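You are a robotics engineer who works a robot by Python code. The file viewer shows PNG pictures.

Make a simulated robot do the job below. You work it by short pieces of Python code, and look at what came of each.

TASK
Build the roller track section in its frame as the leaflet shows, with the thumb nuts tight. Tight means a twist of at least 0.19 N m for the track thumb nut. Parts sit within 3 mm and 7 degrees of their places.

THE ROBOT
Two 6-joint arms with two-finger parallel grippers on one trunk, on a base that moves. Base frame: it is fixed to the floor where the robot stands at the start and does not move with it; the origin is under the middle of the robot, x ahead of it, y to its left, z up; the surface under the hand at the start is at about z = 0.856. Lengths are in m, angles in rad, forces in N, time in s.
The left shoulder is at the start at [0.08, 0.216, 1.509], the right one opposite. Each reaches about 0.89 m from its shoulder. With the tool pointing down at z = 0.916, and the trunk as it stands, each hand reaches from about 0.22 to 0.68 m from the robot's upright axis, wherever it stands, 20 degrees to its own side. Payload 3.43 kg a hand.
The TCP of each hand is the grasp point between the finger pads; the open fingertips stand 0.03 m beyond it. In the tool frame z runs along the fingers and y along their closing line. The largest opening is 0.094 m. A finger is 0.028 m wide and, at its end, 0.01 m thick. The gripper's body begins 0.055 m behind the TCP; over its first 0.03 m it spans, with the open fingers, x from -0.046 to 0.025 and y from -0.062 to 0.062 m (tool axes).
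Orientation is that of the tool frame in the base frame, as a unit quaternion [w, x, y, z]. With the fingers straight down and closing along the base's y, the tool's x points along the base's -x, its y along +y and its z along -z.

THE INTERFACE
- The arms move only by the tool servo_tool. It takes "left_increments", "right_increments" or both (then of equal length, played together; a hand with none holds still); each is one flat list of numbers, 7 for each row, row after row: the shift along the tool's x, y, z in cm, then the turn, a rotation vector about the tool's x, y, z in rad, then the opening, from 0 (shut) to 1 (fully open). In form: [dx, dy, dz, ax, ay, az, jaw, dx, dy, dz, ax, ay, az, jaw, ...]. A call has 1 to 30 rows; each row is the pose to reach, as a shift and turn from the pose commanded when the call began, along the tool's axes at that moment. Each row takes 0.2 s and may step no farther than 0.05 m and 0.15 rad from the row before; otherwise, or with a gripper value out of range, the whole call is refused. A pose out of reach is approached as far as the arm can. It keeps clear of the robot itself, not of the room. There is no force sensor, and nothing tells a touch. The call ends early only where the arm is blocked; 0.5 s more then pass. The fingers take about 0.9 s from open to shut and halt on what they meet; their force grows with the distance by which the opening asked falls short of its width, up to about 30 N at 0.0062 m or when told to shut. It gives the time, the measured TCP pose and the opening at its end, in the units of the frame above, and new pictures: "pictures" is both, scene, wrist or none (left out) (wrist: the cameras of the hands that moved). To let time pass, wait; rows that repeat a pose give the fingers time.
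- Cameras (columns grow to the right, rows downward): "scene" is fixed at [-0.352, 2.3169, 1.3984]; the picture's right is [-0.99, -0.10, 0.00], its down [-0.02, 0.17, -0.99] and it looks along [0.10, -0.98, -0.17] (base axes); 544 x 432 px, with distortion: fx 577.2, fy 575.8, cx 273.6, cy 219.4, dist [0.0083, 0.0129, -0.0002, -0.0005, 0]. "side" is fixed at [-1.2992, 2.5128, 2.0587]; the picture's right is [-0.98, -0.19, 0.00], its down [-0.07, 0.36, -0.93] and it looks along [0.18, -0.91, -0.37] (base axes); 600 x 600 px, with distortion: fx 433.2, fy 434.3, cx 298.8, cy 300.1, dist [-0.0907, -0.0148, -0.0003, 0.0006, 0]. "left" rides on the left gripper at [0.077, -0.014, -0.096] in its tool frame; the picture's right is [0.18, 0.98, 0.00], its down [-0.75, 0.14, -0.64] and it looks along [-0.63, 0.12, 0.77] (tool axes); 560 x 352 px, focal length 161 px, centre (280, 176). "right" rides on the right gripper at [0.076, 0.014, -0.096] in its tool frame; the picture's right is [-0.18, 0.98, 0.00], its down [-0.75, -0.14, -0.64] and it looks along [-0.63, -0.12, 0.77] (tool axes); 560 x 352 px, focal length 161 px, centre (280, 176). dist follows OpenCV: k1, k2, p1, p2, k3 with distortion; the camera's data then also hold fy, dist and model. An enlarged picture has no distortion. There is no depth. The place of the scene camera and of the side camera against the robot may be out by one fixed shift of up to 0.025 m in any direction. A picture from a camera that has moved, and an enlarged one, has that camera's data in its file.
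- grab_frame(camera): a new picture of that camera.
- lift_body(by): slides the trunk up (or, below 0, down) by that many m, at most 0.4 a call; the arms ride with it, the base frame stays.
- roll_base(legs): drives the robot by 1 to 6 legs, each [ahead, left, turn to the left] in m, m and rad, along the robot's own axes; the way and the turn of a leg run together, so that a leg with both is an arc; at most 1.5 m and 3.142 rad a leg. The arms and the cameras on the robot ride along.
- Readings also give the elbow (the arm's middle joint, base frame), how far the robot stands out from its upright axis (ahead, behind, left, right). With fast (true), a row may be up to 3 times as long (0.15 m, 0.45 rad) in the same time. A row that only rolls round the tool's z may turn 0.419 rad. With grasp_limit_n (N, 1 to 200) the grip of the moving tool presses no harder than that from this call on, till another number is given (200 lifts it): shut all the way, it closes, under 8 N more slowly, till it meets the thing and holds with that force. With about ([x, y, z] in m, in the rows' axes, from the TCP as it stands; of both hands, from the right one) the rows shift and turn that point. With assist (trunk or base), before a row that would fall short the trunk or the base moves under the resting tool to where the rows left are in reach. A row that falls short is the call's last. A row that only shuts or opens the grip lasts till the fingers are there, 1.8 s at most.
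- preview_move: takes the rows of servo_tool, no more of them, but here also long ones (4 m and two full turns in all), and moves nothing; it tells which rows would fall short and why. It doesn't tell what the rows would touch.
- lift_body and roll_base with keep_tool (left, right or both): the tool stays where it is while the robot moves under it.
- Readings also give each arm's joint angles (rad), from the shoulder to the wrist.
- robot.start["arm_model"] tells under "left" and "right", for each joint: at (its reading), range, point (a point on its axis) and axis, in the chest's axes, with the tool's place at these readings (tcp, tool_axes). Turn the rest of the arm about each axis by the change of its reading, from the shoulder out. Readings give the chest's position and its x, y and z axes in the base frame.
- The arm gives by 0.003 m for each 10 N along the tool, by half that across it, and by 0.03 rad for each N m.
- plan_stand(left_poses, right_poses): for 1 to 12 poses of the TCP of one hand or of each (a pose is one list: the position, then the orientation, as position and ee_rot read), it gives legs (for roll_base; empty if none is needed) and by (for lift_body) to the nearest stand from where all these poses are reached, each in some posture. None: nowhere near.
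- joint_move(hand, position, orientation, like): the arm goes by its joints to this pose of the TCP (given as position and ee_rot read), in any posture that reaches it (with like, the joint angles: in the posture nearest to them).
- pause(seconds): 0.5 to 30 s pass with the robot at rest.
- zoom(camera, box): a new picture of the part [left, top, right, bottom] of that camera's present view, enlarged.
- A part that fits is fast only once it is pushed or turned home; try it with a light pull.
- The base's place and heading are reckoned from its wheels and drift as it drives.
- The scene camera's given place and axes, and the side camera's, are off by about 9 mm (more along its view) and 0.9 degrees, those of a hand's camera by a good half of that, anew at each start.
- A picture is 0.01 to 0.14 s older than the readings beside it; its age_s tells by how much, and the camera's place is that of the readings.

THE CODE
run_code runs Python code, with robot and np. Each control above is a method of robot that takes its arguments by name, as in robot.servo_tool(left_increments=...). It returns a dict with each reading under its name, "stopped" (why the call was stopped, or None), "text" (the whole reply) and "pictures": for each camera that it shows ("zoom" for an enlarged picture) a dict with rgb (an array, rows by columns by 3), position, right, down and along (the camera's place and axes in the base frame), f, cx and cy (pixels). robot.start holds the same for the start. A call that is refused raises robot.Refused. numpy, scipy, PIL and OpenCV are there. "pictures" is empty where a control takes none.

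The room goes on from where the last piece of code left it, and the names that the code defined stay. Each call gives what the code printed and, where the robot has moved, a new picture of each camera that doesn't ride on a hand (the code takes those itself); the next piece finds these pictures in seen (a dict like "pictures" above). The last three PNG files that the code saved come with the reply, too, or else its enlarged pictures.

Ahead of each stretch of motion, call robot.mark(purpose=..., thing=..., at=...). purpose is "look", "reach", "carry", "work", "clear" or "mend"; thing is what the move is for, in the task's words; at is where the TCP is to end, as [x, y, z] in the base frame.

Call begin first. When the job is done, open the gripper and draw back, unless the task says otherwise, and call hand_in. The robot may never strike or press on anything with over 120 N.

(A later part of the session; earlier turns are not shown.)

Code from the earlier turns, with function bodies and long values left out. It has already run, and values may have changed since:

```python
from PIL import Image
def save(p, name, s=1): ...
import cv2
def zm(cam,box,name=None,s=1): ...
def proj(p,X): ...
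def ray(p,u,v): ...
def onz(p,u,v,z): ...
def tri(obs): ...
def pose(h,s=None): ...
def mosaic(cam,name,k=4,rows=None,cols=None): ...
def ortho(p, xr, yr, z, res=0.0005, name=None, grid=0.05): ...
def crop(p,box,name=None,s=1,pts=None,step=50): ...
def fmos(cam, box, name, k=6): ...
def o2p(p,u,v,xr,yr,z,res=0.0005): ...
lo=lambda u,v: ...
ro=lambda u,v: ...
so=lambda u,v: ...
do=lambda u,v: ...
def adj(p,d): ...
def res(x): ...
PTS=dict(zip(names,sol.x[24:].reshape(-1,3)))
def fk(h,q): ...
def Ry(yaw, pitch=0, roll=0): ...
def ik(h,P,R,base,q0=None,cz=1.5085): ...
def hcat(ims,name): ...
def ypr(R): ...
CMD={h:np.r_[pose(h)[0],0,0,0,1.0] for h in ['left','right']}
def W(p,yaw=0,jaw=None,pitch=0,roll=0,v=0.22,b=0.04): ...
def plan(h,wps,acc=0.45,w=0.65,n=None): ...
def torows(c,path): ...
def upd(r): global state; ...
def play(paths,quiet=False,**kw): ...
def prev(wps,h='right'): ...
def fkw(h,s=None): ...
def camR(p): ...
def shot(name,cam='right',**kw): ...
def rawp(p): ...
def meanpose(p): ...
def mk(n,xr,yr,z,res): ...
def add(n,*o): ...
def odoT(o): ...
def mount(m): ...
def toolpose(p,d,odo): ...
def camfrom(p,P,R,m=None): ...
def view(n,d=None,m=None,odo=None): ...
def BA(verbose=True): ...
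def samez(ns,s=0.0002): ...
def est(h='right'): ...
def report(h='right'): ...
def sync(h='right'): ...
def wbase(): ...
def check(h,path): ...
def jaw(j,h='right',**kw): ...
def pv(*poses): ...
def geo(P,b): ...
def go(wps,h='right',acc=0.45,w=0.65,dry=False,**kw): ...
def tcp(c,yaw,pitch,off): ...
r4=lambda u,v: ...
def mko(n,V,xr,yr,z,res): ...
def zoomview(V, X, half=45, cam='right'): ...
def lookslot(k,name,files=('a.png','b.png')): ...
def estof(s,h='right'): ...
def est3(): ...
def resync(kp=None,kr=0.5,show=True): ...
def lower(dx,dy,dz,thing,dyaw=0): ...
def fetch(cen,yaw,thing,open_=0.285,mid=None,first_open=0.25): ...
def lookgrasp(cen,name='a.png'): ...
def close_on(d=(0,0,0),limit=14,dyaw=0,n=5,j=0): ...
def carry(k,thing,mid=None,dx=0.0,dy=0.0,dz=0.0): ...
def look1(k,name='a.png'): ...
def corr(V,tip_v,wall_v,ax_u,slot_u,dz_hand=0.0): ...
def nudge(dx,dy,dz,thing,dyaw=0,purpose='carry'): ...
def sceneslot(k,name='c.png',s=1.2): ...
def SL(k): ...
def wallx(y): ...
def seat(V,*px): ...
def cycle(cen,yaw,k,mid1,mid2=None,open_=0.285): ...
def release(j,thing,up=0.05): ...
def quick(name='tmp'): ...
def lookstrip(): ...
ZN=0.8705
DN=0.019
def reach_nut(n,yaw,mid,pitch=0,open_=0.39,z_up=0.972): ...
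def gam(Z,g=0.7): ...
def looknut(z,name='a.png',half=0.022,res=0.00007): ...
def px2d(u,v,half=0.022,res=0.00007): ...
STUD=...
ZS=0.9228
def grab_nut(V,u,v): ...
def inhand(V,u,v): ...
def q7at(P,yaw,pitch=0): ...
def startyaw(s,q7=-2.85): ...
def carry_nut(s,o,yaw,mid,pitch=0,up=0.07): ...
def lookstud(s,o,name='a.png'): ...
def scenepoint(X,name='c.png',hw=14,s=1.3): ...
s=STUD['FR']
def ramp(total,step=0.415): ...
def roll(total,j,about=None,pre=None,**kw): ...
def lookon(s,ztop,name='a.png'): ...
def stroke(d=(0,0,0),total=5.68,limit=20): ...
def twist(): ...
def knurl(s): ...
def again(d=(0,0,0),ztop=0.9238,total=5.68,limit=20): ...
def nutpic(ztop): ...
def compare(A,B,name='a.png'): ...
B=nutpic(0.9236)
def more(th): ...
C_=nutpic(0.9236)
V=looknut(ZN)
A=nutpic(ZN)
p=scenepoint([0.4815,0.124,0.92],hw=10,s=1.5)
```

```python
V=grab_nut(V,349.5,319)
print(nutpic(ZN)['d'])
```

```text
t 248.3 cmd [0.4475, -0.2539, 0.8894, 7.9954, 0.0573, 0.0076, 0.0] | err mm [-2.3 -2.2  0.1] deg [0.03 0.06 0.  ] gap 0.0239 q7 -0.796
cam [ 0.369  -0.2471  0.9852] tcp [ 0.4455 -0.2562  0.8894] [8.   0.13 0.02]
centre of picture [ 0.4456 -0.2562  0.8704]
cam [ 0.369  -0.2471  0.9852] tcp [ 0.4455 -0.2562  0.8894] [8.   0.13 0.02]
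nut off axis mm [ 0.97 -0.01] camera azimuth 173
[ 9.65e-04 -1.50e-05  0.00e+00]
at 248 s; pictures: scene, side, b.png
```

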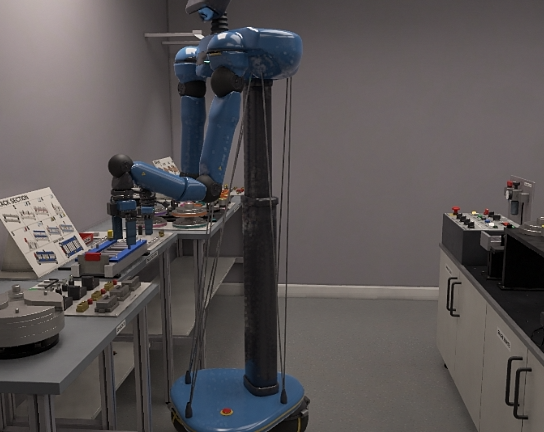

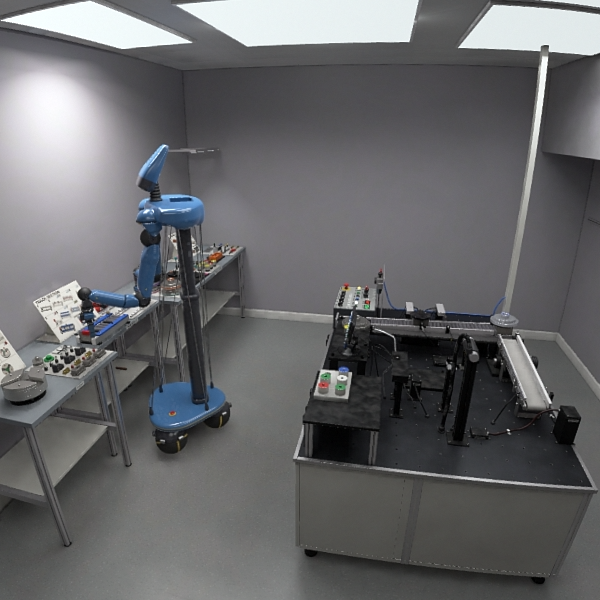

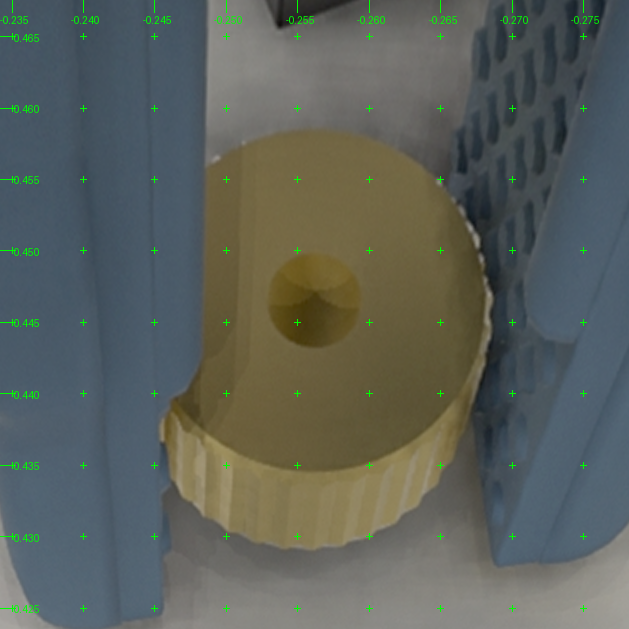

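```python
o=inhand(V,314.5,300.5)
s=STUD['FL']; y=startyaw(s); print(y)
mid=[W([0.475,-0.10,0.982],50,0,b=0.06),W([0.482,0.15,0.985],135,0,b=0.06)]
c=CMD['right'].copy(); h=tcp([s[0],s[1],ZS+0.0145+0.006],y,0,o)
wps=[W(c[:3]+[0,0,0.07],c[3],0,c[4],v=0.15,b=0.025)]+mid+[W(h+[0,0,0.018],y,0,0,b=0.012),W(h,y,0,0,v=0.03)]
p=go(wps,w=0.72,dry=True); print(np.round(p[:,:4],3))
```

```text
in hand [-0.95 -0.15 18.89]
218.664829757599
[[ 4.47000e-01 -2.54000e-01  8.98000e-01  7.99500e+00  5.70000e-02
   7.00000e-03  0.00000e+00]
 [ 4.47000e-01 -2.54000e-01  9.24000e-01  7.99500e+00  5.70000e-02
   4.00000e-03  0.00000e+00]
 [ 4.48000e-01 -2.51000e-01  9.49000e-01  8.83500e+00  5.60000e-02
   1.00000e-03  0.00000e+00]
 [ 4.51000e-01 -2.32000e-01  9.63000e-01  1.40120e+01  4.90000e-02
   0.00000e+00  0.00000e+00]
 [ 4.56000e-01 -2.04000e-01  9.67000e-01  2.17340e+01  3.90000e-02
   0.00000e+00  0.00000e+00]
 [ 4.62000e-01 -1.73000e-01  9.71000e-01  2.99840e+01  2.70000e-02
   0.00000e+00  0.00000e+00]
 [ 4.67000e-01 -1.43000e-01  9.76000e-01  3.82440e+01  1.60000e-02
   0.00000e+00  0.00000e+00]
 [ 4.71000e-01 -1.15000e-01  9.79000e-01  4.65120e+01  9.00000e-03
   0.00000e+00  0.00000e+00]
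 [ 4.74000e-01 -8.80000e-02  9.81000e-01  5.47790e+01  3.00000e-03
   0.00000e+00  0.00000e+00]
 [ 4.76000e-01 -6.20000e-02  9.82000e-01  6.30450e+01  1.00000e-03
   0.00000e+00  0.00000e+00]
 [ 4.77000e-01 -3.70000e-02  9.83000e-01  7.13080e+01  0.00000e+00
   0.00000e+00  0.00000e+00]
 [ 4.77000e-01 -1.30000e-02  9.83000e-01  7.95580e+01  0.00000e+00
   0.00000e+00  0.00000e+00]
 [ 4.78000e-01  1.10000e-02  9.83000e-01  8.78080e+01  0.00000e+00
   0.00000e+00  0.00000e+00]
 [ 4.79000e-01  3.50000e-02  9.84000e-01  9.60580e+01  0.00000e+00
   0.00000e+00  0.00000e+00]
 [ 4.79000e-01  6.00000e-02  9.84000e-01  1.04308e+02  0.00000e+00
   0.00000e+00  0.00000e+00]
 [ 4.81000e-01  1.08000e-01  9.84000e-01  1.20808e+02  0.00000e+00
   0.00000e+00  0.00000e+00]
 [ 4.81000e-01  1.33000e-01  9.85000e-01  1.29058e+02  0.00000e+00
   0.00000e+00  0.00000e+00]
 [ 4.82000e-01  1.57000e-01  9.84000e-01  1.37308e+02  0.00000e+00
   0.00000e+00  0.00000e+00]
 [ 4.82000e-01  1.81000e-01  9.84000e-01  1.45558e+02  0.00000e+00
   0.00000e+00  0.00000e+00]
 [ 4.82000e-01  2.05000e-01  9.84000e-01  1.53807e+02  0.00000e+00
   0.00000e+00  0.00000e+00]
 [ 4.82000e-01  2.30000e-01  9.83000e-01  1.62057e+02  0.00000e+00
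   0.00000e+00  0.00000e+00]
 [ 4.82000e-01  2.54000e-01  9.83000e-01  1.70307e+02  0.00000e+00
   0.00000e+00  0.00000e+00]
 [ 4.82000e-01  2.78000e-01  9.82000e-01  1.78557e+02  0.00000e+00
   0.00000e+00  0.00000e+00]
 [ 4.82000e-01  3.02000e-01  9.82000e-01  1.86807e+02  0.00000e+00
   0.00000e+00  0.00000e+00]
 [ 4.83000e-01  3.27000e-01  9.82000e-01  1.95057e+02  0.00000e+00
   0.00000e+00  0.00000e+00]
 [ 4.83000e-01  3.51000e-01  9.81000e-01  2.03307e+02  0.00000e+00
   0.00000e+00  0.00000e+00]
 [ 4.83000e-01  3.75000e-01  9.81000e-01  2.11557e+02  0.00000e+00
   0.00000e+00  0.00000e+00]
 [ 4.83000e-01  3.93000e-01  9.77000e-01  2.17609e+02  0.00000e+00
   0.00000e+00  0.00000e+00]
 [ 4.83000e-01  3.96000e-01  9.67000e-01  2.18665e+02  0.00000e+00
   0.00000e+00  0.00000e+00]
 [ 4.83000e-01  3.96000e-01  9.62000e-01  2.18665e+02  0.00000e+00
   0.00000e+00  0.00000e+00]]
Traceback (most recent call last):
  File "code90", line 6, in <module>
    p=go(wps,w=0.72,dry=True); print(np.round(p[:,:4],3))
  File "code21", line 6, in go
    if 'every row is in reach' not in t: print(np.round(sub,3)); raise RuntimeError(t)
                                                                 ^^^^^^^^^^^^^^^^^^^^^
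RuntimeError: right hand would fall short: row 25, 26, 27, 28, 29, 30 (row 25: joint 6 at its end (1 is at the shoulder); short by 0.004 m and 0.75 rad; another posture of the arm reaches the last pose; with assist the robot looks for a place from which the rows are in reach)
at 248 s; pictures: scene, side
```

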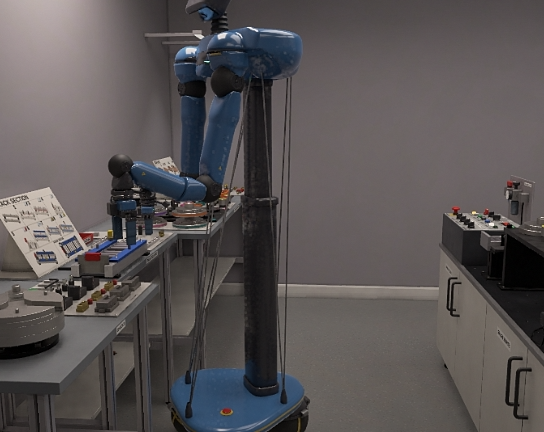

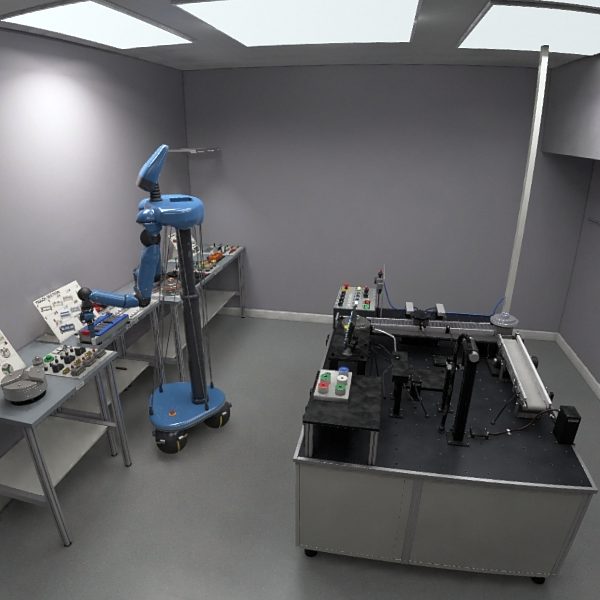

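```python
_torows_old=torows
def torows(c,p):
    r=np.array(_torows_old(c,p),float).reshape(-1,7); prev=np.zeros(3)
    for k in range(len(r)):
        v=r[k,3:6]; n=np.linalg.norm(v)
        if n>1e-6:
            alt=v*(n-2*np.pi)/n
            if np.linalg.norm(alt-prev)<np.linalg.norm(v-prev): r[k,3:6]=alt
        prev=r[k,3:6].copy()
    return [float(x) for x in r.ravel()]
p=go(wps,w=0.72,dry=True); print(np.round(np.array(torows(CMD['right'],p[:30])).reshape(-1,7)[20:],3))
```

```text
ok 31
[[-9.8320e+00  4.4987e+01 -9.4350e+00 -1.0000e-03  1.0000e-03 -2.5450e+00
   0.0000e+00]
 [-1.0177e+01  4.7388e+01 -9.3870e+00 -1.0000e-03  0.0000e+00 -2.6890e+00
   0.0000e+00]
 [-1.0521e+01  4.9789e+01 -9.3390e+00 -1.0000e-03  0.0000e+00 -2.8330e+00
   0.0000e+00]
 [-1.0866e+01  5.2190e+01 -9.2910e+00 -1.0000e-03  0.0000e+00 -2.9770e+00
   0.0000e+00]
 [-1.1210e+01  5.4591e+01 -9.2430e+00 -2.0000e-03  0.0000e+00 -3.1210e+00
   0.0000e+00]
 [-1.1555e+01  5.6992e+01 -9.1950e+00 -2.0000e-03  0.0000e+00 -3.2650e+00
   0.0000e+00]
 [-1.1899e+01  5.9393e+01 -9.1470e+00 -2.0000e-03 -0.0000e+00 -3.4090e+00
   0.0000e+00]
 [-1.2244e+01  6.1794e+01 -9.0980e+00 -2.0000e-03 -0.0000e+00 -3.5530e+00
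   0.0000e+00]
 [-1.2496e+01  6.3555e+01 -8.7730e+00 -2.0000e-03 -0.0000e+00 -3.6580e+00
   0.0000e+00]
 [-1.2539e+01  6.3862e+01 -7.7570e+00 -2.0000e-03 -0.0000e+00 -3.6770e+00
   0.0000e+00]]
at 248 s; pictures: scene, side
```

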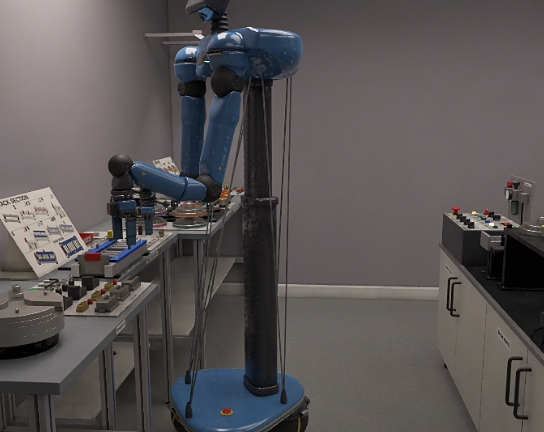

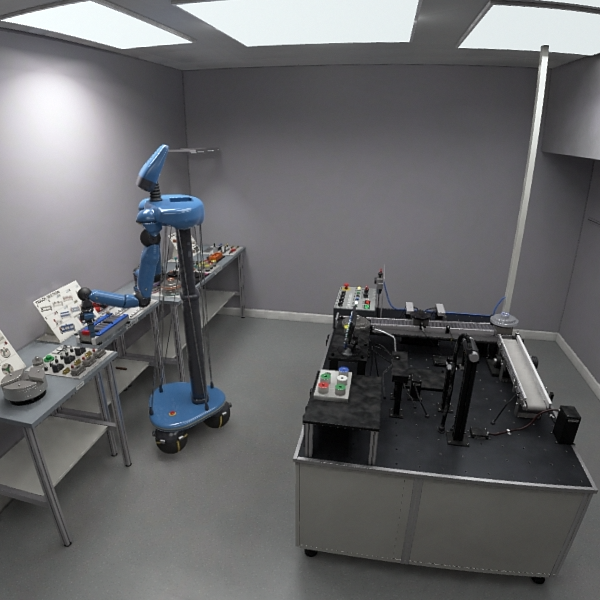

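```python
p=go(wps,w=0.742,dry=True)
robot.mark(purpose='carry',thing='thumb nut',at=h.tolist()); go(wps,w=0.742)
V=lookstud(s,o)
```

```text
ok 31
t 255.2 cmd [0.4827, 0.396, 0.9622, 218.6648, 0.0, 0.0, 0.0] | err mm [-2.7 -1.6 -0.1] deg [-0.05 -0.01 -0.22] gap 0.0239 q7 -2.848
cam [0.5508 0.4247 1.0577] tcp [0.4801 0.394  0.9618] [-1.414e+02  4.000e-02 -2.400e-01]
nut top [0.4792 0.3936 0.943 ]
at 255 s; pictures: scene, side, a.png
```

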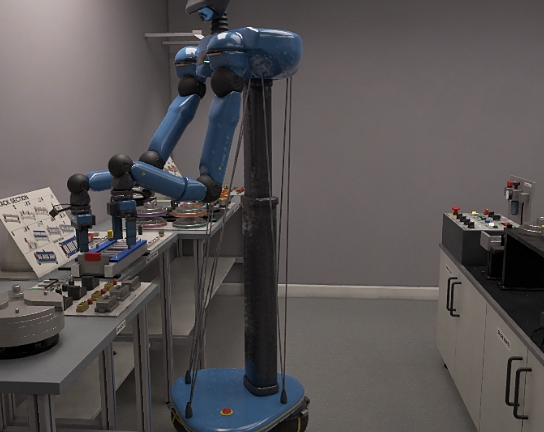

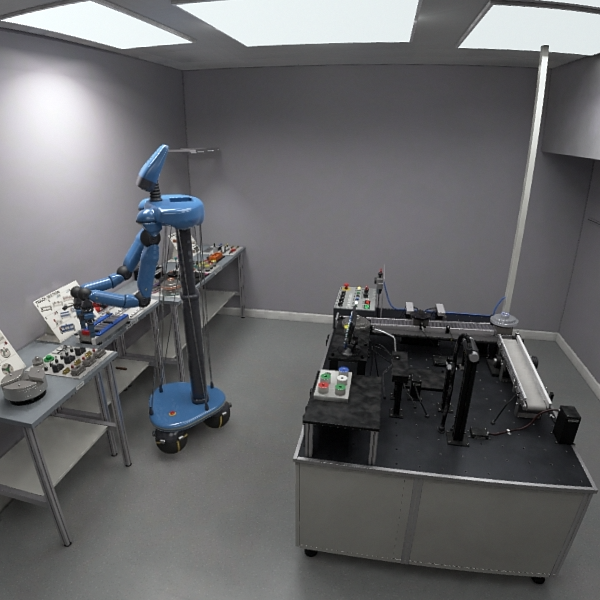

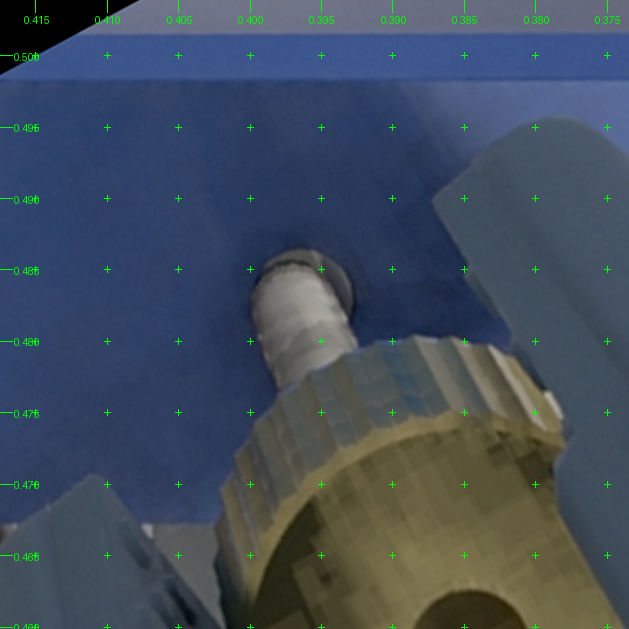

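```python
s=(0.4827,0.3968); STUD['FL']=s
nudge(3.5,3.2,-3.5,'thumb nut')
V=lookstud(s,o)
```

```text
t 256.3 cmd [0.4862, 0.3992, 0.9587, 218.6648, 0.0, 0.0, 0.0] | err mm [-3.  -2.1 -0.3] deg [-0.05 -0.02 -0.23] gap 0.0239 q7 -2.85
cam [0.5533 0.4272 1.054 ] tcp [0.4827 0.3966 0.958 ] [-1.4138e+02 -5.0000e-02 -2.3000e-01]
nut top [0.4819 0.3962 0.9391]
at 256 s; pictures: scene, side, a.png
```

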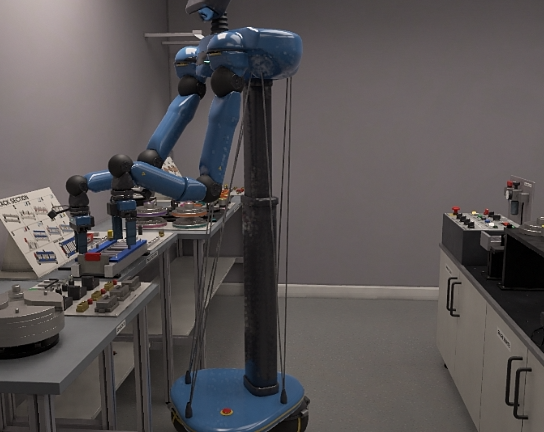

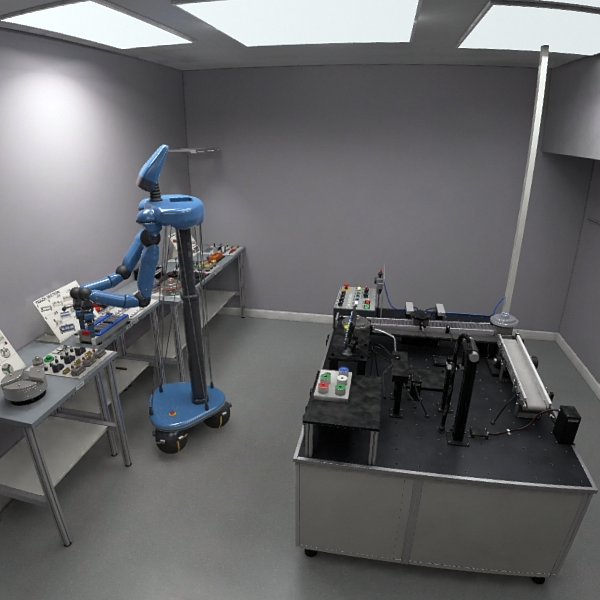

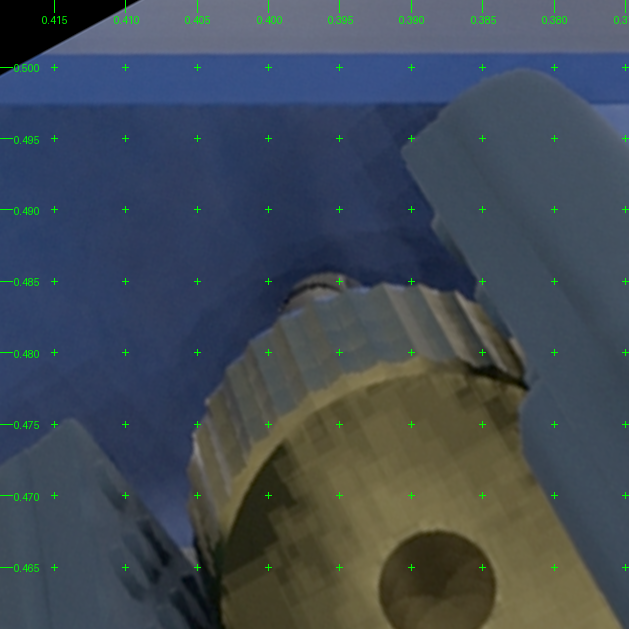

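```python
nudge(0,0,-13.5,'thumb nut')
A=nutpic(0.9275); p,k=knurl(s); print(k); save(p,'c.png',1.3); Image.fromarray(A['im']).save('a.png')
```

```text
t 257.6 cmd [0.4862, 0.3992, 0.9452, 218.6648, 0.0, 0.0, 0.0] | err mm [-3.9 -1.3  1.6] deg [-0.01  0.1  -0.33] gap 0.0239 q7 -2.852
cam [0.5536 0.4282 1.0426] tcp [0.4827 0.3974 0.9469] [-141.35    0.15   -0.32]
nut off axis mm [-1.34 -0.72] camera azimuth 23
(np.int64(210), np.int64(242))
at 258 s; pictures: scene, side, c.png, a.png
```

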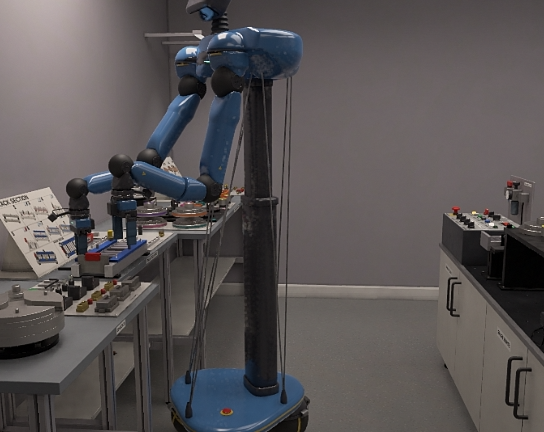

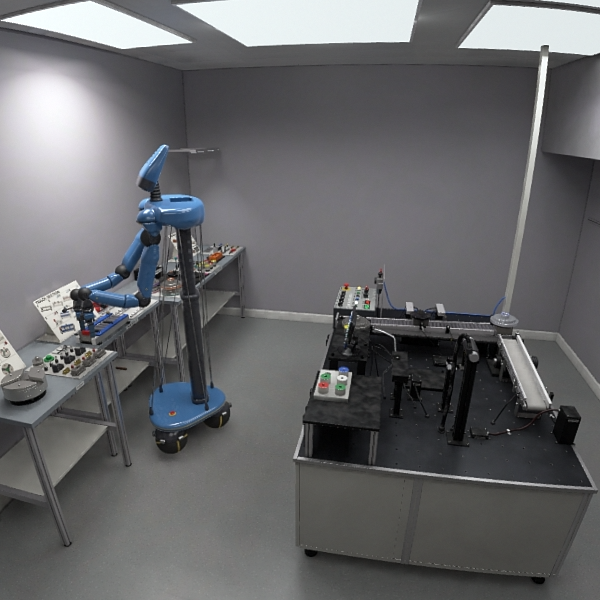

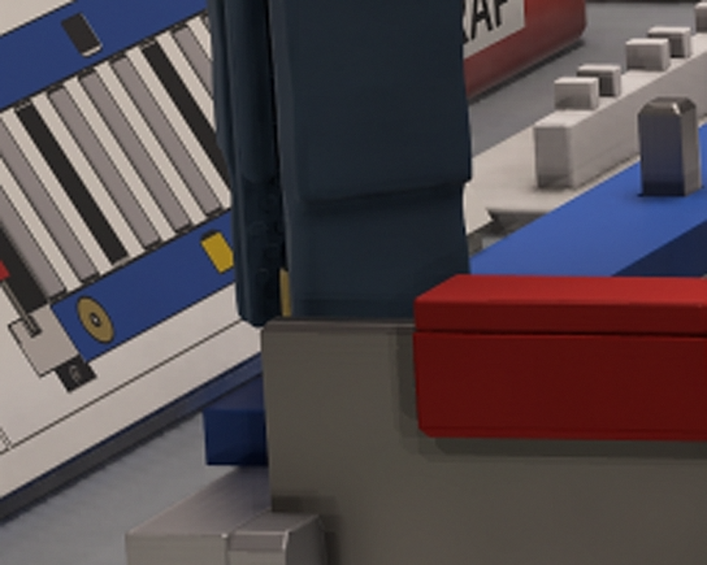

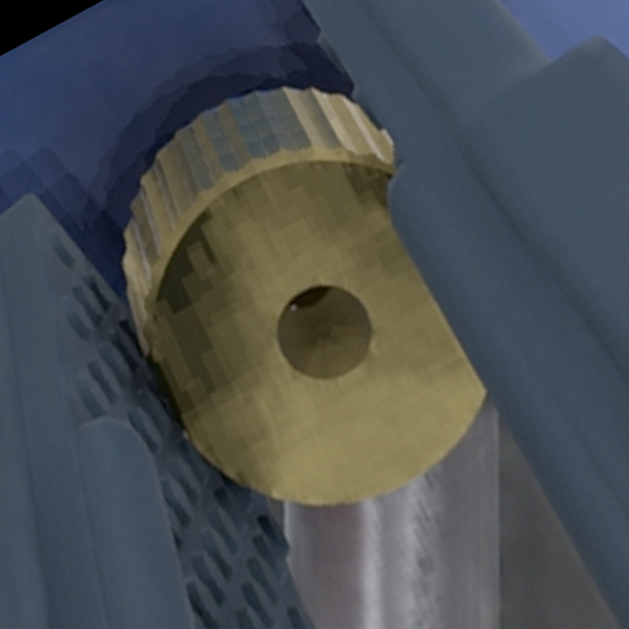

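```python
print({k:np.round(v,4).tolist() for k,v in PTS.items()})
shot('fl1'); V=view('fl1')
Image.fromarray(gam(V)['rgb']).resize((1120,704)).save('a.png')
ortho(gam(V),[0.40,0.53],[0.34,0.47],0.932,name='b.png',res=0.0002,grid=0.01)
```

```text
{'FLb': [0.4799, 0.397, 0.8998], 'FLt': [0.4802, 0.3967, 0.9228], 'FRb': [0.4798, 0.1263, 0.9], 'FRt': [0.4794, 0.1262, 0.9227], 'NLb': [0.3585, 0.3964, 0.8997], 'NLt': [0.358, 0.3963, 0.9227], 'NRb': [0.3583, 0.125, 0.8998], 'NRt': [0.3586, 0.1249, 0.9228], 'FPt': [0.4808, 0.2613, 0.9266], 'NPt': [0.3584, 0.2601, 0.9267], 'fsS': [0.5751, 0.2694, 0.8695], 'fsR': [0.5745, 0.134, 0.8695], 'fsL': [0.5751, 0.4054, 0.8695], 'nsL': [0.5272, 0.4049, 0.8695], 'scrA': [0.6221, 0.043, 0.8561], 'scrB': [0.6375, -0.1779, 0.8561], 'scrC': [0.623, -0.314, 0.8561], 'scrD': [0.3521, 0.041, 0.8562], 'scrE': [0.3519, -0.3147, 0.8561], 'nut4': [0.6415, -0.2832, 0.8705], 'plateN': [0.6517, -0.2159, 0.9177], 'plateF': [0.7582, -0.2155, 0.9171], 'sens': [0.49, -0.2594, 0.8988], 'yel': [0.5842, -0.138, 0.8984], 'red': [0.5415, -0.2847, 0.8809], 'scrF': [0.7628, -0.1776, 0.8561], 'scrG': [0.7635, -0.3137, 0.8561], 'scrH': [0.6379, -0.3141, 0.8561], 'scrI': [0.6127, -0.4025, 0.8573], 'nut1': [0.4458, -0.2543, 0.8705], 'nut2': [0.3906, -0.2667, 0.8705], 'nut3': [0.3744, -0.218, 0.8705], 'txtT': [0.3547, -0.1081, 0.8562], 'txtS': [0.3524, -0.1653, 0.8562], 'rb1': [0.4697, 0.0193, 0.8755], 'rb2': [0.4696, 0.0077, 0.8755], 'rb3': [0.3688, 0.0188, 0.8755], 'rb4': [0.3687, 0.0072, 0.8755], 'rb5': [0.4993, -0.1284, 0.8755], 'rb6': [0.4993, -0.1402, 0.8755]}
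at 258 s; pictures: a.png, b.png
```

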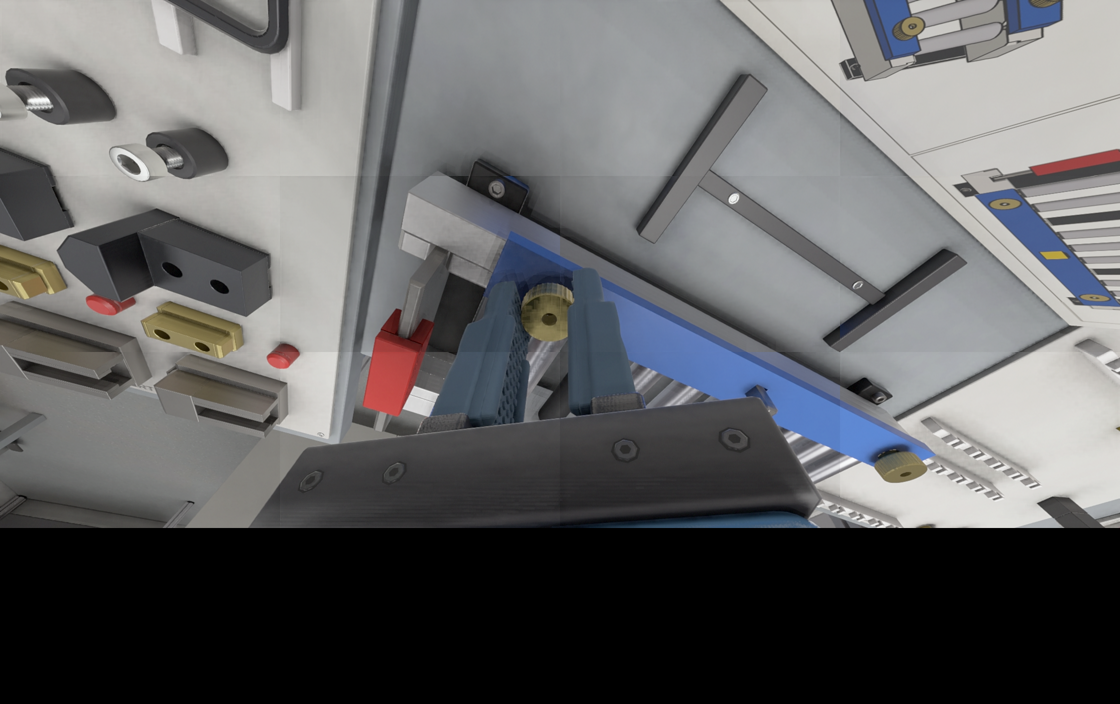

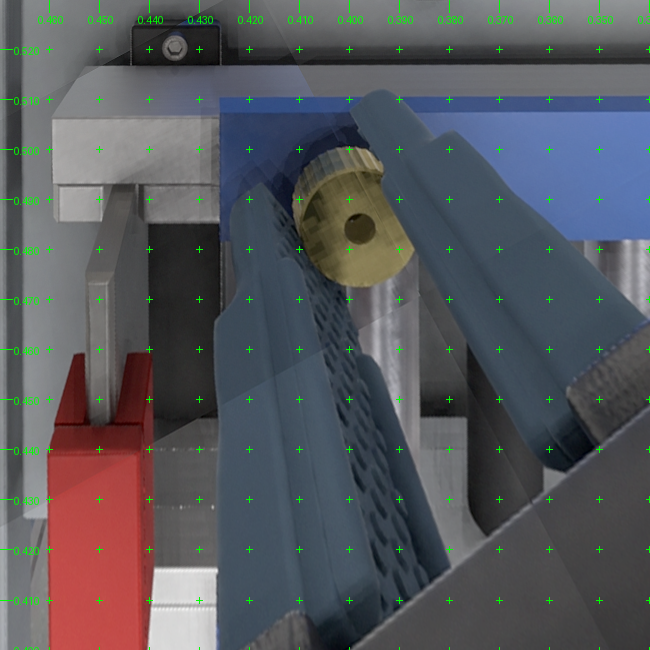

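```python
robot.mark(purpose='work',thing='thumb nut',at=CMD['right'][:3].tolist())
roll(5.72,0,about=o); print('twist',twist())
roll(-5.72,0.335,pre=0.335)
A=nutpic(0.9268); Image.fromarray(A['im']).save('a.png')
```

```text
t 261.0 cmd [0.4859, 0.3996, 0.9452, -109.067, -0.0, 0.0, 0.0] | err mm [-4.1 -2.2  0.6] deg [ 0.23  0.25 -0.04] gap 0.0238 q7 2.868
   q7 moved 5.720 of 5.720
twist 0.26000309852946657
t 265.6 cmd [0.4859, 0.3996, 0.9452, 218.6648, -0.0, 0.0, 0.335] | err mm [-2.2 -1.9 -0.1] deg [ 0.24 -0.06 -0.01] gap 0.0319 q7 -2.854
   q7 moved -5.722 of -5.720
cam [0.5541 0.4284 1.0414] tcp [0.4839 0.3972 0.9453] [-1.411e+02 -6.000e-02  1.000e-02]
nut off axis mm [-2.46 -1.41] camera azimuth 24
at 266 s; pictures: scene, side, a.png
```

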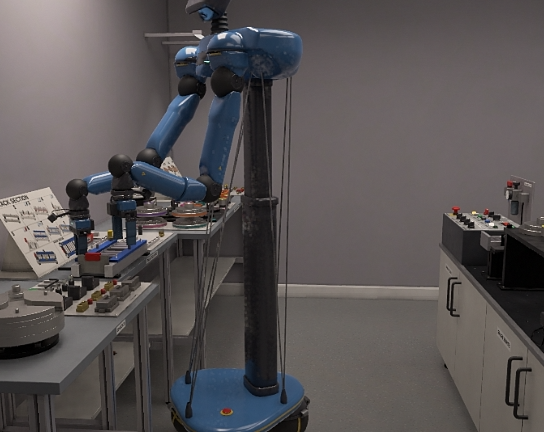

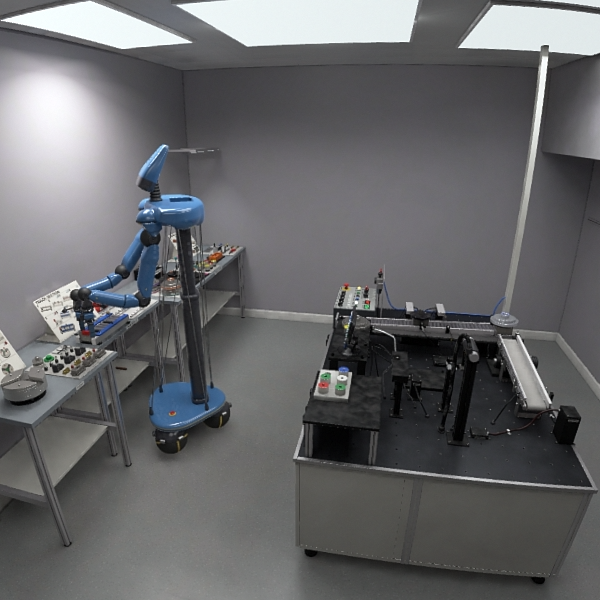

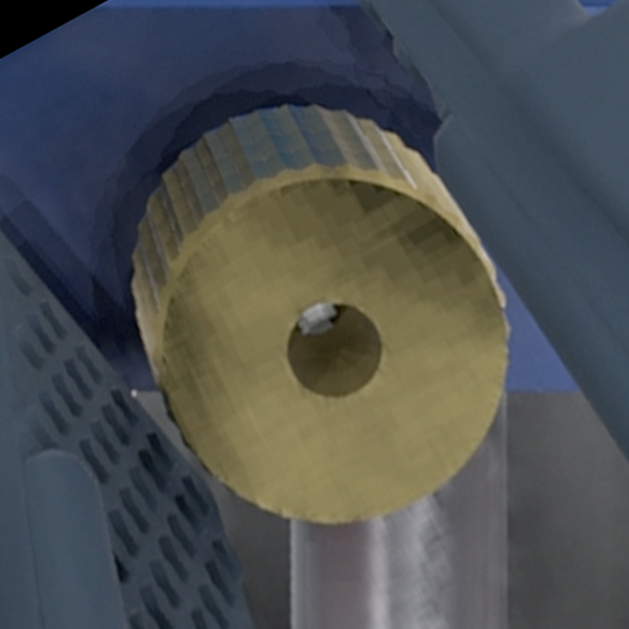

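```python
stroke((-2.3,-1.3,-1.0),5.72,20); print('twist',twist())
robot.mark(purpose='work',thing='thumb nut',at=CMD['right'][:3].tolist())
roll(-5.72,0.335,pre=0.335)
A=nutpic(0.9259); im1=A['im']
d=A['d']*1e3
stroke((d[0]*0.8,d[1]*0.8,-0.5) if np.hypot(d[0],d[1])>0.9 else (0,0,0),5.72,20); print('twist',twist())
robot.mark(purpose='work',thing='thumb nut',at=CMD['right'][:3].tolist())
roll(-5.72,0.335,pre=0.335)
A=nutpic(0.925); hcat([Image.fromarray(im1),Image.fromarray(A['im'])],'a.png')
```

```text
t 269.9 cmd [0.4836, 0.3983, 0.9442, -109.067, -0.0, 0.0, 0.0] | err mm [-1.5 -3.4 -1.3] deg [0.12 0.04 0.21] gap 0.024 q7 2.873
   q7 moved 5.727 of 5.720
twist 0.06316824697842094
t 273.8 cmd [0.4836, 0.3983, 0.9442, 218.6648, -0.0, 0.0, 0.335] | err mm [-2.2 -3.7 -0.7] deg [0.04 0.02 0.01] gap 0.0311 q7 -2.848
   q7 moved -5.721 of -5.720
cam [0.552  0.4261 1.0396] tcp [0.4817 0.395  0.9436] [-1.4132e+02  1.0000e-02  1.0000e-02]
nut off axis mm [-0.01  0.34] camera azimuth 24
t 278.2 cmd [0.4836, 0.3983, 0.9442, -109.067, -0.0, 0.0, 0.0] | err mm [-1.5 -2.9 -1.2] deg [-0.05 -0.03 -0.06] gap 0.0245 q7 2.875
   q7 moved 5.723 of 5.720
twist -0.09303152639967038
t 282.3 cmd [0.4836, 0.3983, 0.9442, 218.6648, -0.0, 0.0, 0.335] | err mm [-2.2 -2.9 -0.5] deg [-0.02 -0.12 -0.11] gap 0.031 q7 -2.848
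   q7 moved -5.723 of -5.720
cam [0.5517 0.4255 1.0396] tcp [0.4814 0.3947 0.9435] [-1.4135e+02 -8.0000e-02 -1.1000e-01]
nut off axis mm [0.2  0.76] camera azimuth 23
at 282 s; pictures: scene, side, a.png
```

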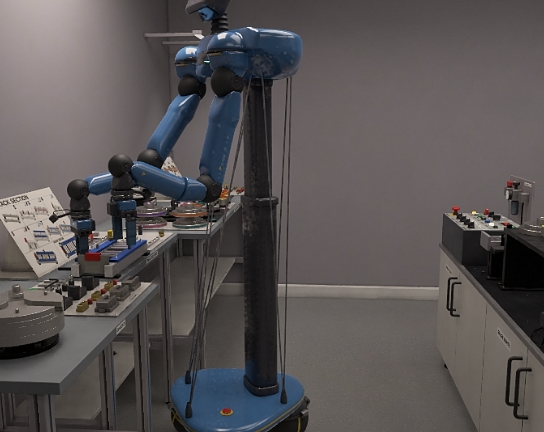

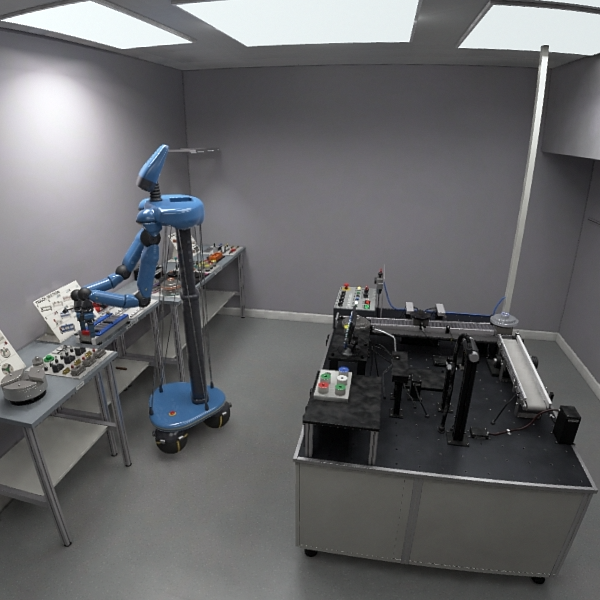

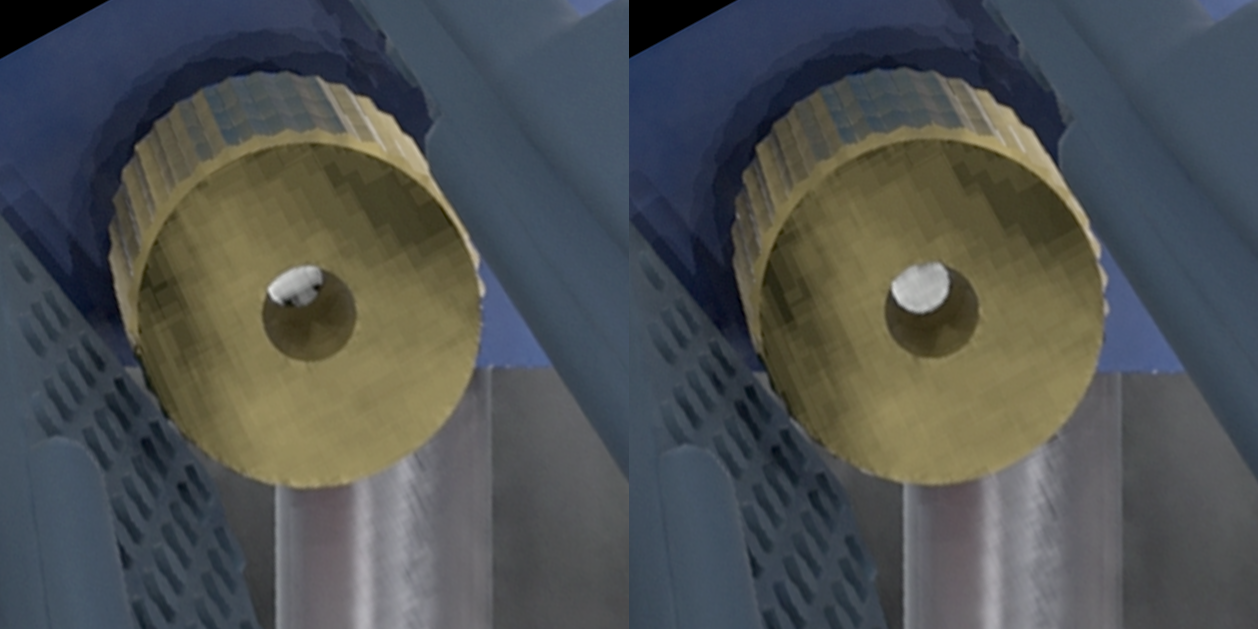

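```python
stroke((0,0,0),5.72,20); print('twist',twist())
robot.mark(purpose='work',thing='thumb nut',at=CMD['right'][:3].tolist())
roll(-4.9,0.335,pre=0.335)
A=nutpic(0.9241); print('twist free',twist())
d=A['d']*1e3
stroke((d[0]*0.8,d[1]*0.8,0) if np.hypot(d[0],d[1])>1.0 else (0,0,0),4.75,200); print('twist',twist())
B=nutpic(0.9236); hcat([Image.fromarray(A['im']),Image.fromarray(B['im'])],'a.png')
```

```text
t 286.3 cmd [0.4836, 0.3983, 0.9442, -109.067, -0.0, 0.0, 0.0] | err mm [-2.6 -4.8 -1.8] deg [ 0.01  0.4  -0.07] gap 0.0239 q7 2.873
   q7 moved 5.721 of 5.720
twist -0.016319076815221933
t 290.1 cmd [0.4836, 0.3983, 0.9442, 171.6823, -0.0, 0.0, 0.335] | err mm [-2.5 -3.  -1.4] deg [ 0.03 -0.09  0.25] gap 0.0312 q7 -2.025
   q7 moved -4.898 of -4.900
cam [0.5514 0.3651 1.0392] tcp [0.4808 0.395  0.943 ] [ 1.7169e+02 -9.0000e-02  2.5000e-01]
nut off axis mm [-0.01  0.9 ] camera azimuth -23
twist free 0.01580036474936719
t 293.7 cmd [0.4836, 0.3983, 0.9442, -100.4727, -0.0, 0.0, 0.0] | err mm [-1.  -2.  -1.5] deg [0.39 0.08 0.23] gap 0.0237 q7 2.719
   q7 moved 4.744 of 4.750
twist 0.3739666615705346
cam [0.5142 0.4661 1.0386] tcp [0.482  0.3961 0.9426] [-1.0011e+02  1.0000e-01  2.1000e-01]
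nut off axis mm [-0.22 -0.37] camera azimuth 65
at 294 s; pictures: scene, side, a.png
```

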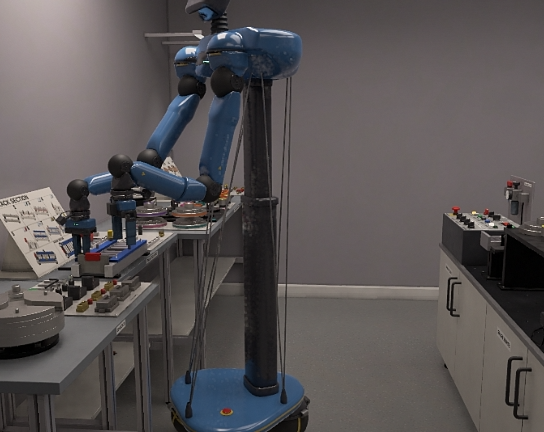

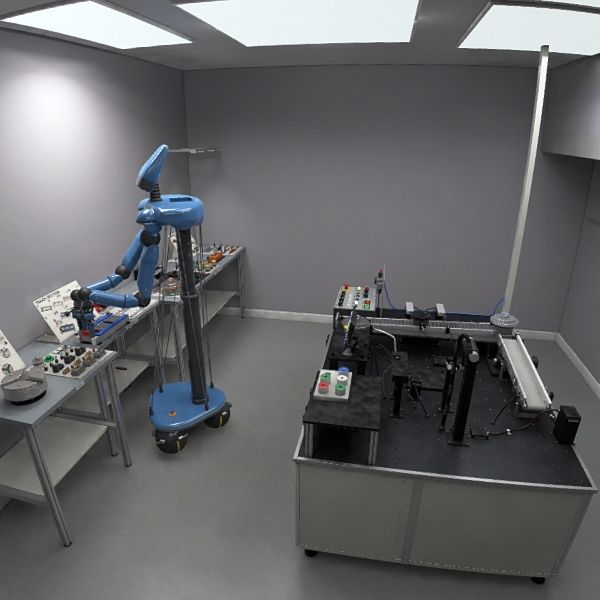

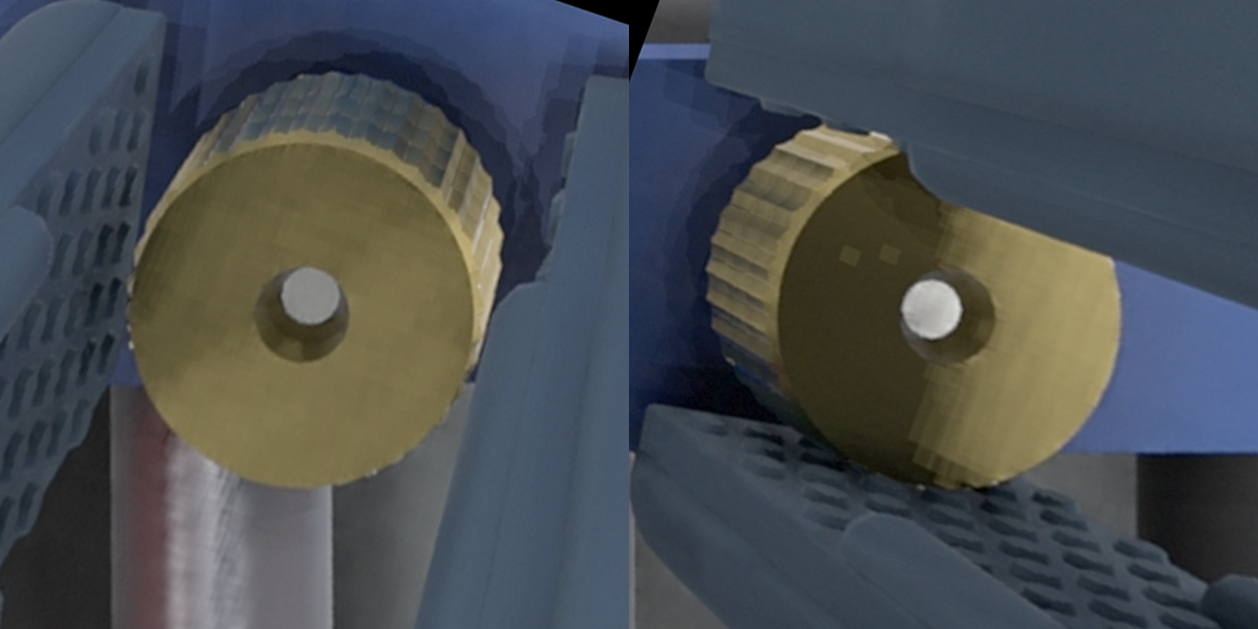

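```python
more(0.0925); print('twist',twist()); C=nutpic(0.9236); compare(B,C)
```

```text
t 294.3 cmd [0.4836, 0.3983, 0.9442, -105.7725, -0.0, 0.0, 0.0] | err mm [-1.3 -2.2 -2. ] deg [0.63 0.11 0.29] gap 0.0237 q7 2.808
twist 0.6503269126666282
cam [0.5206 0.4627 1.0384] tcp [0.4827 0.3958 0.9424] [-105.12    0.11    0.3 ]
nut off axis mm [-0.3  -0.37] camera azimuth 60
at 294 s; pictures: scene, side, a.png
```

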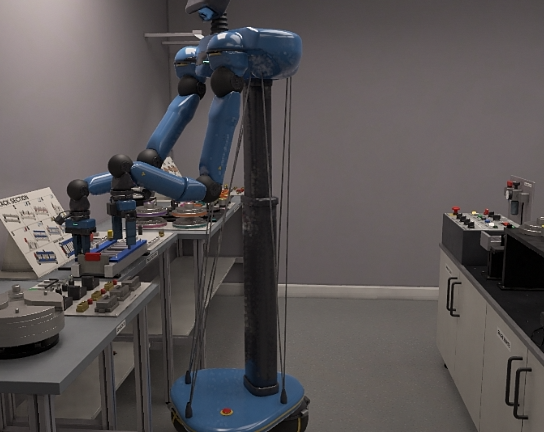

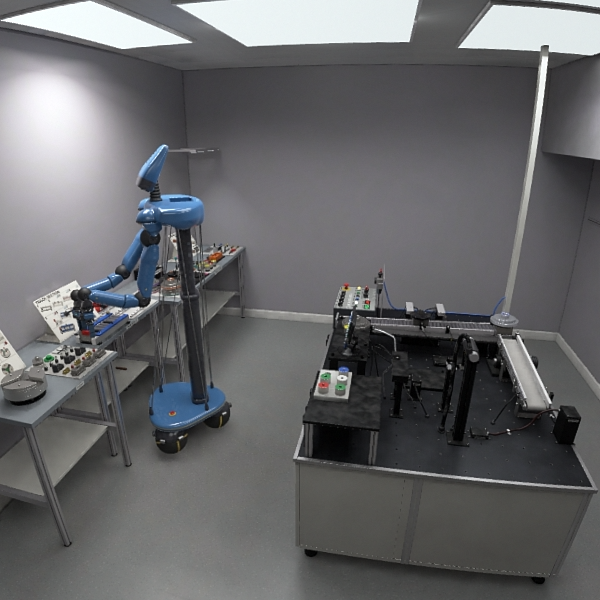

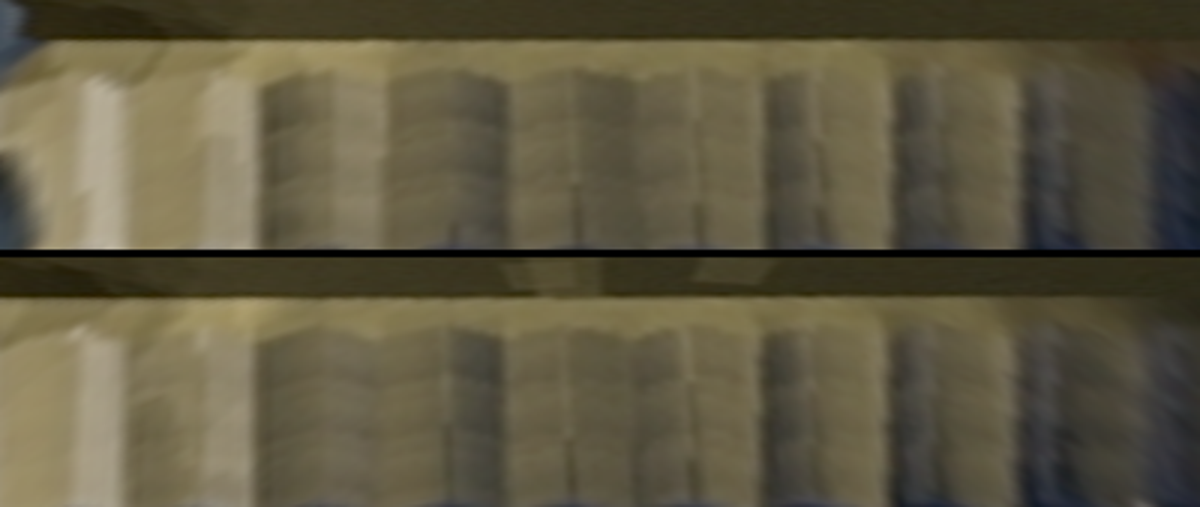

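```python
c=release(0.36,'thumb nut')
n=(0.3906,-0.2667); yaw=60; g=tcp([n[0],n[1],ZN],yaw,0,[0,0,DN])
wps=[W([c[0],c[1],0.976],c[3],0.36,v=0.12,b=0.012),W([0.478,0.12,0.982],-45,0.38,b=0.06),W([0.468,-0.14,0.975],20,0.39,b=0.06),W([g[0],g[1],0.955],yaw,0.39,b=0.02),W(g+[0,0,0.012],yaw,0.39,v=0.1,b=0.005),W(g,yaw,0.39,v=0.035)]
p=go(wps,w=0.74,dry=True)
robot.mark(purpose='reach',thing='thumb nut',at=g.tolist()); go(wps,w=0.74)
V=looknut(ZN); print(nutpic(ZN)['d'])
```

```text
t 295.1 cmd [0.4836, 0.3983, 0.9442, -105.7725, -0.0, 0.0, 0.36] | err mm [-3.3 -1.6 -0.7] deg [0.08 0.13 0.31] gap 0.0337 q7 2.819
resync [-3.1 -1.4 -0.7] [0.07 0.11 0.29]
ok 28
t 301.2 cmd [0.3906, -0.2667, 0.8895, 60.0, 0.0, 0.0, 0.39] | err mm [-1.8 -1.7 -0.8] deg [-0.11  0.22 -0.02] gap 0.0363 q7 -1.848
cam [ 0.3338 -0.3231  0.9845] tcp [ 0.3884 -0.2684  0.8888] [59.9   0.24 -0.06]
centre of picture [ 0.3885 -0.2684  0.8698]
cam [ 0.3338 -0.3231  0.9845] tcp [ 0.3884 -0.2684  0.8888] [59.9   0.24 -0.06]
nut off axis mm [2.01 1.66] camera azimuth -135
[0.002015 0.001665 0.      ]
at 301 s; pictures: scene, side, a.png
```

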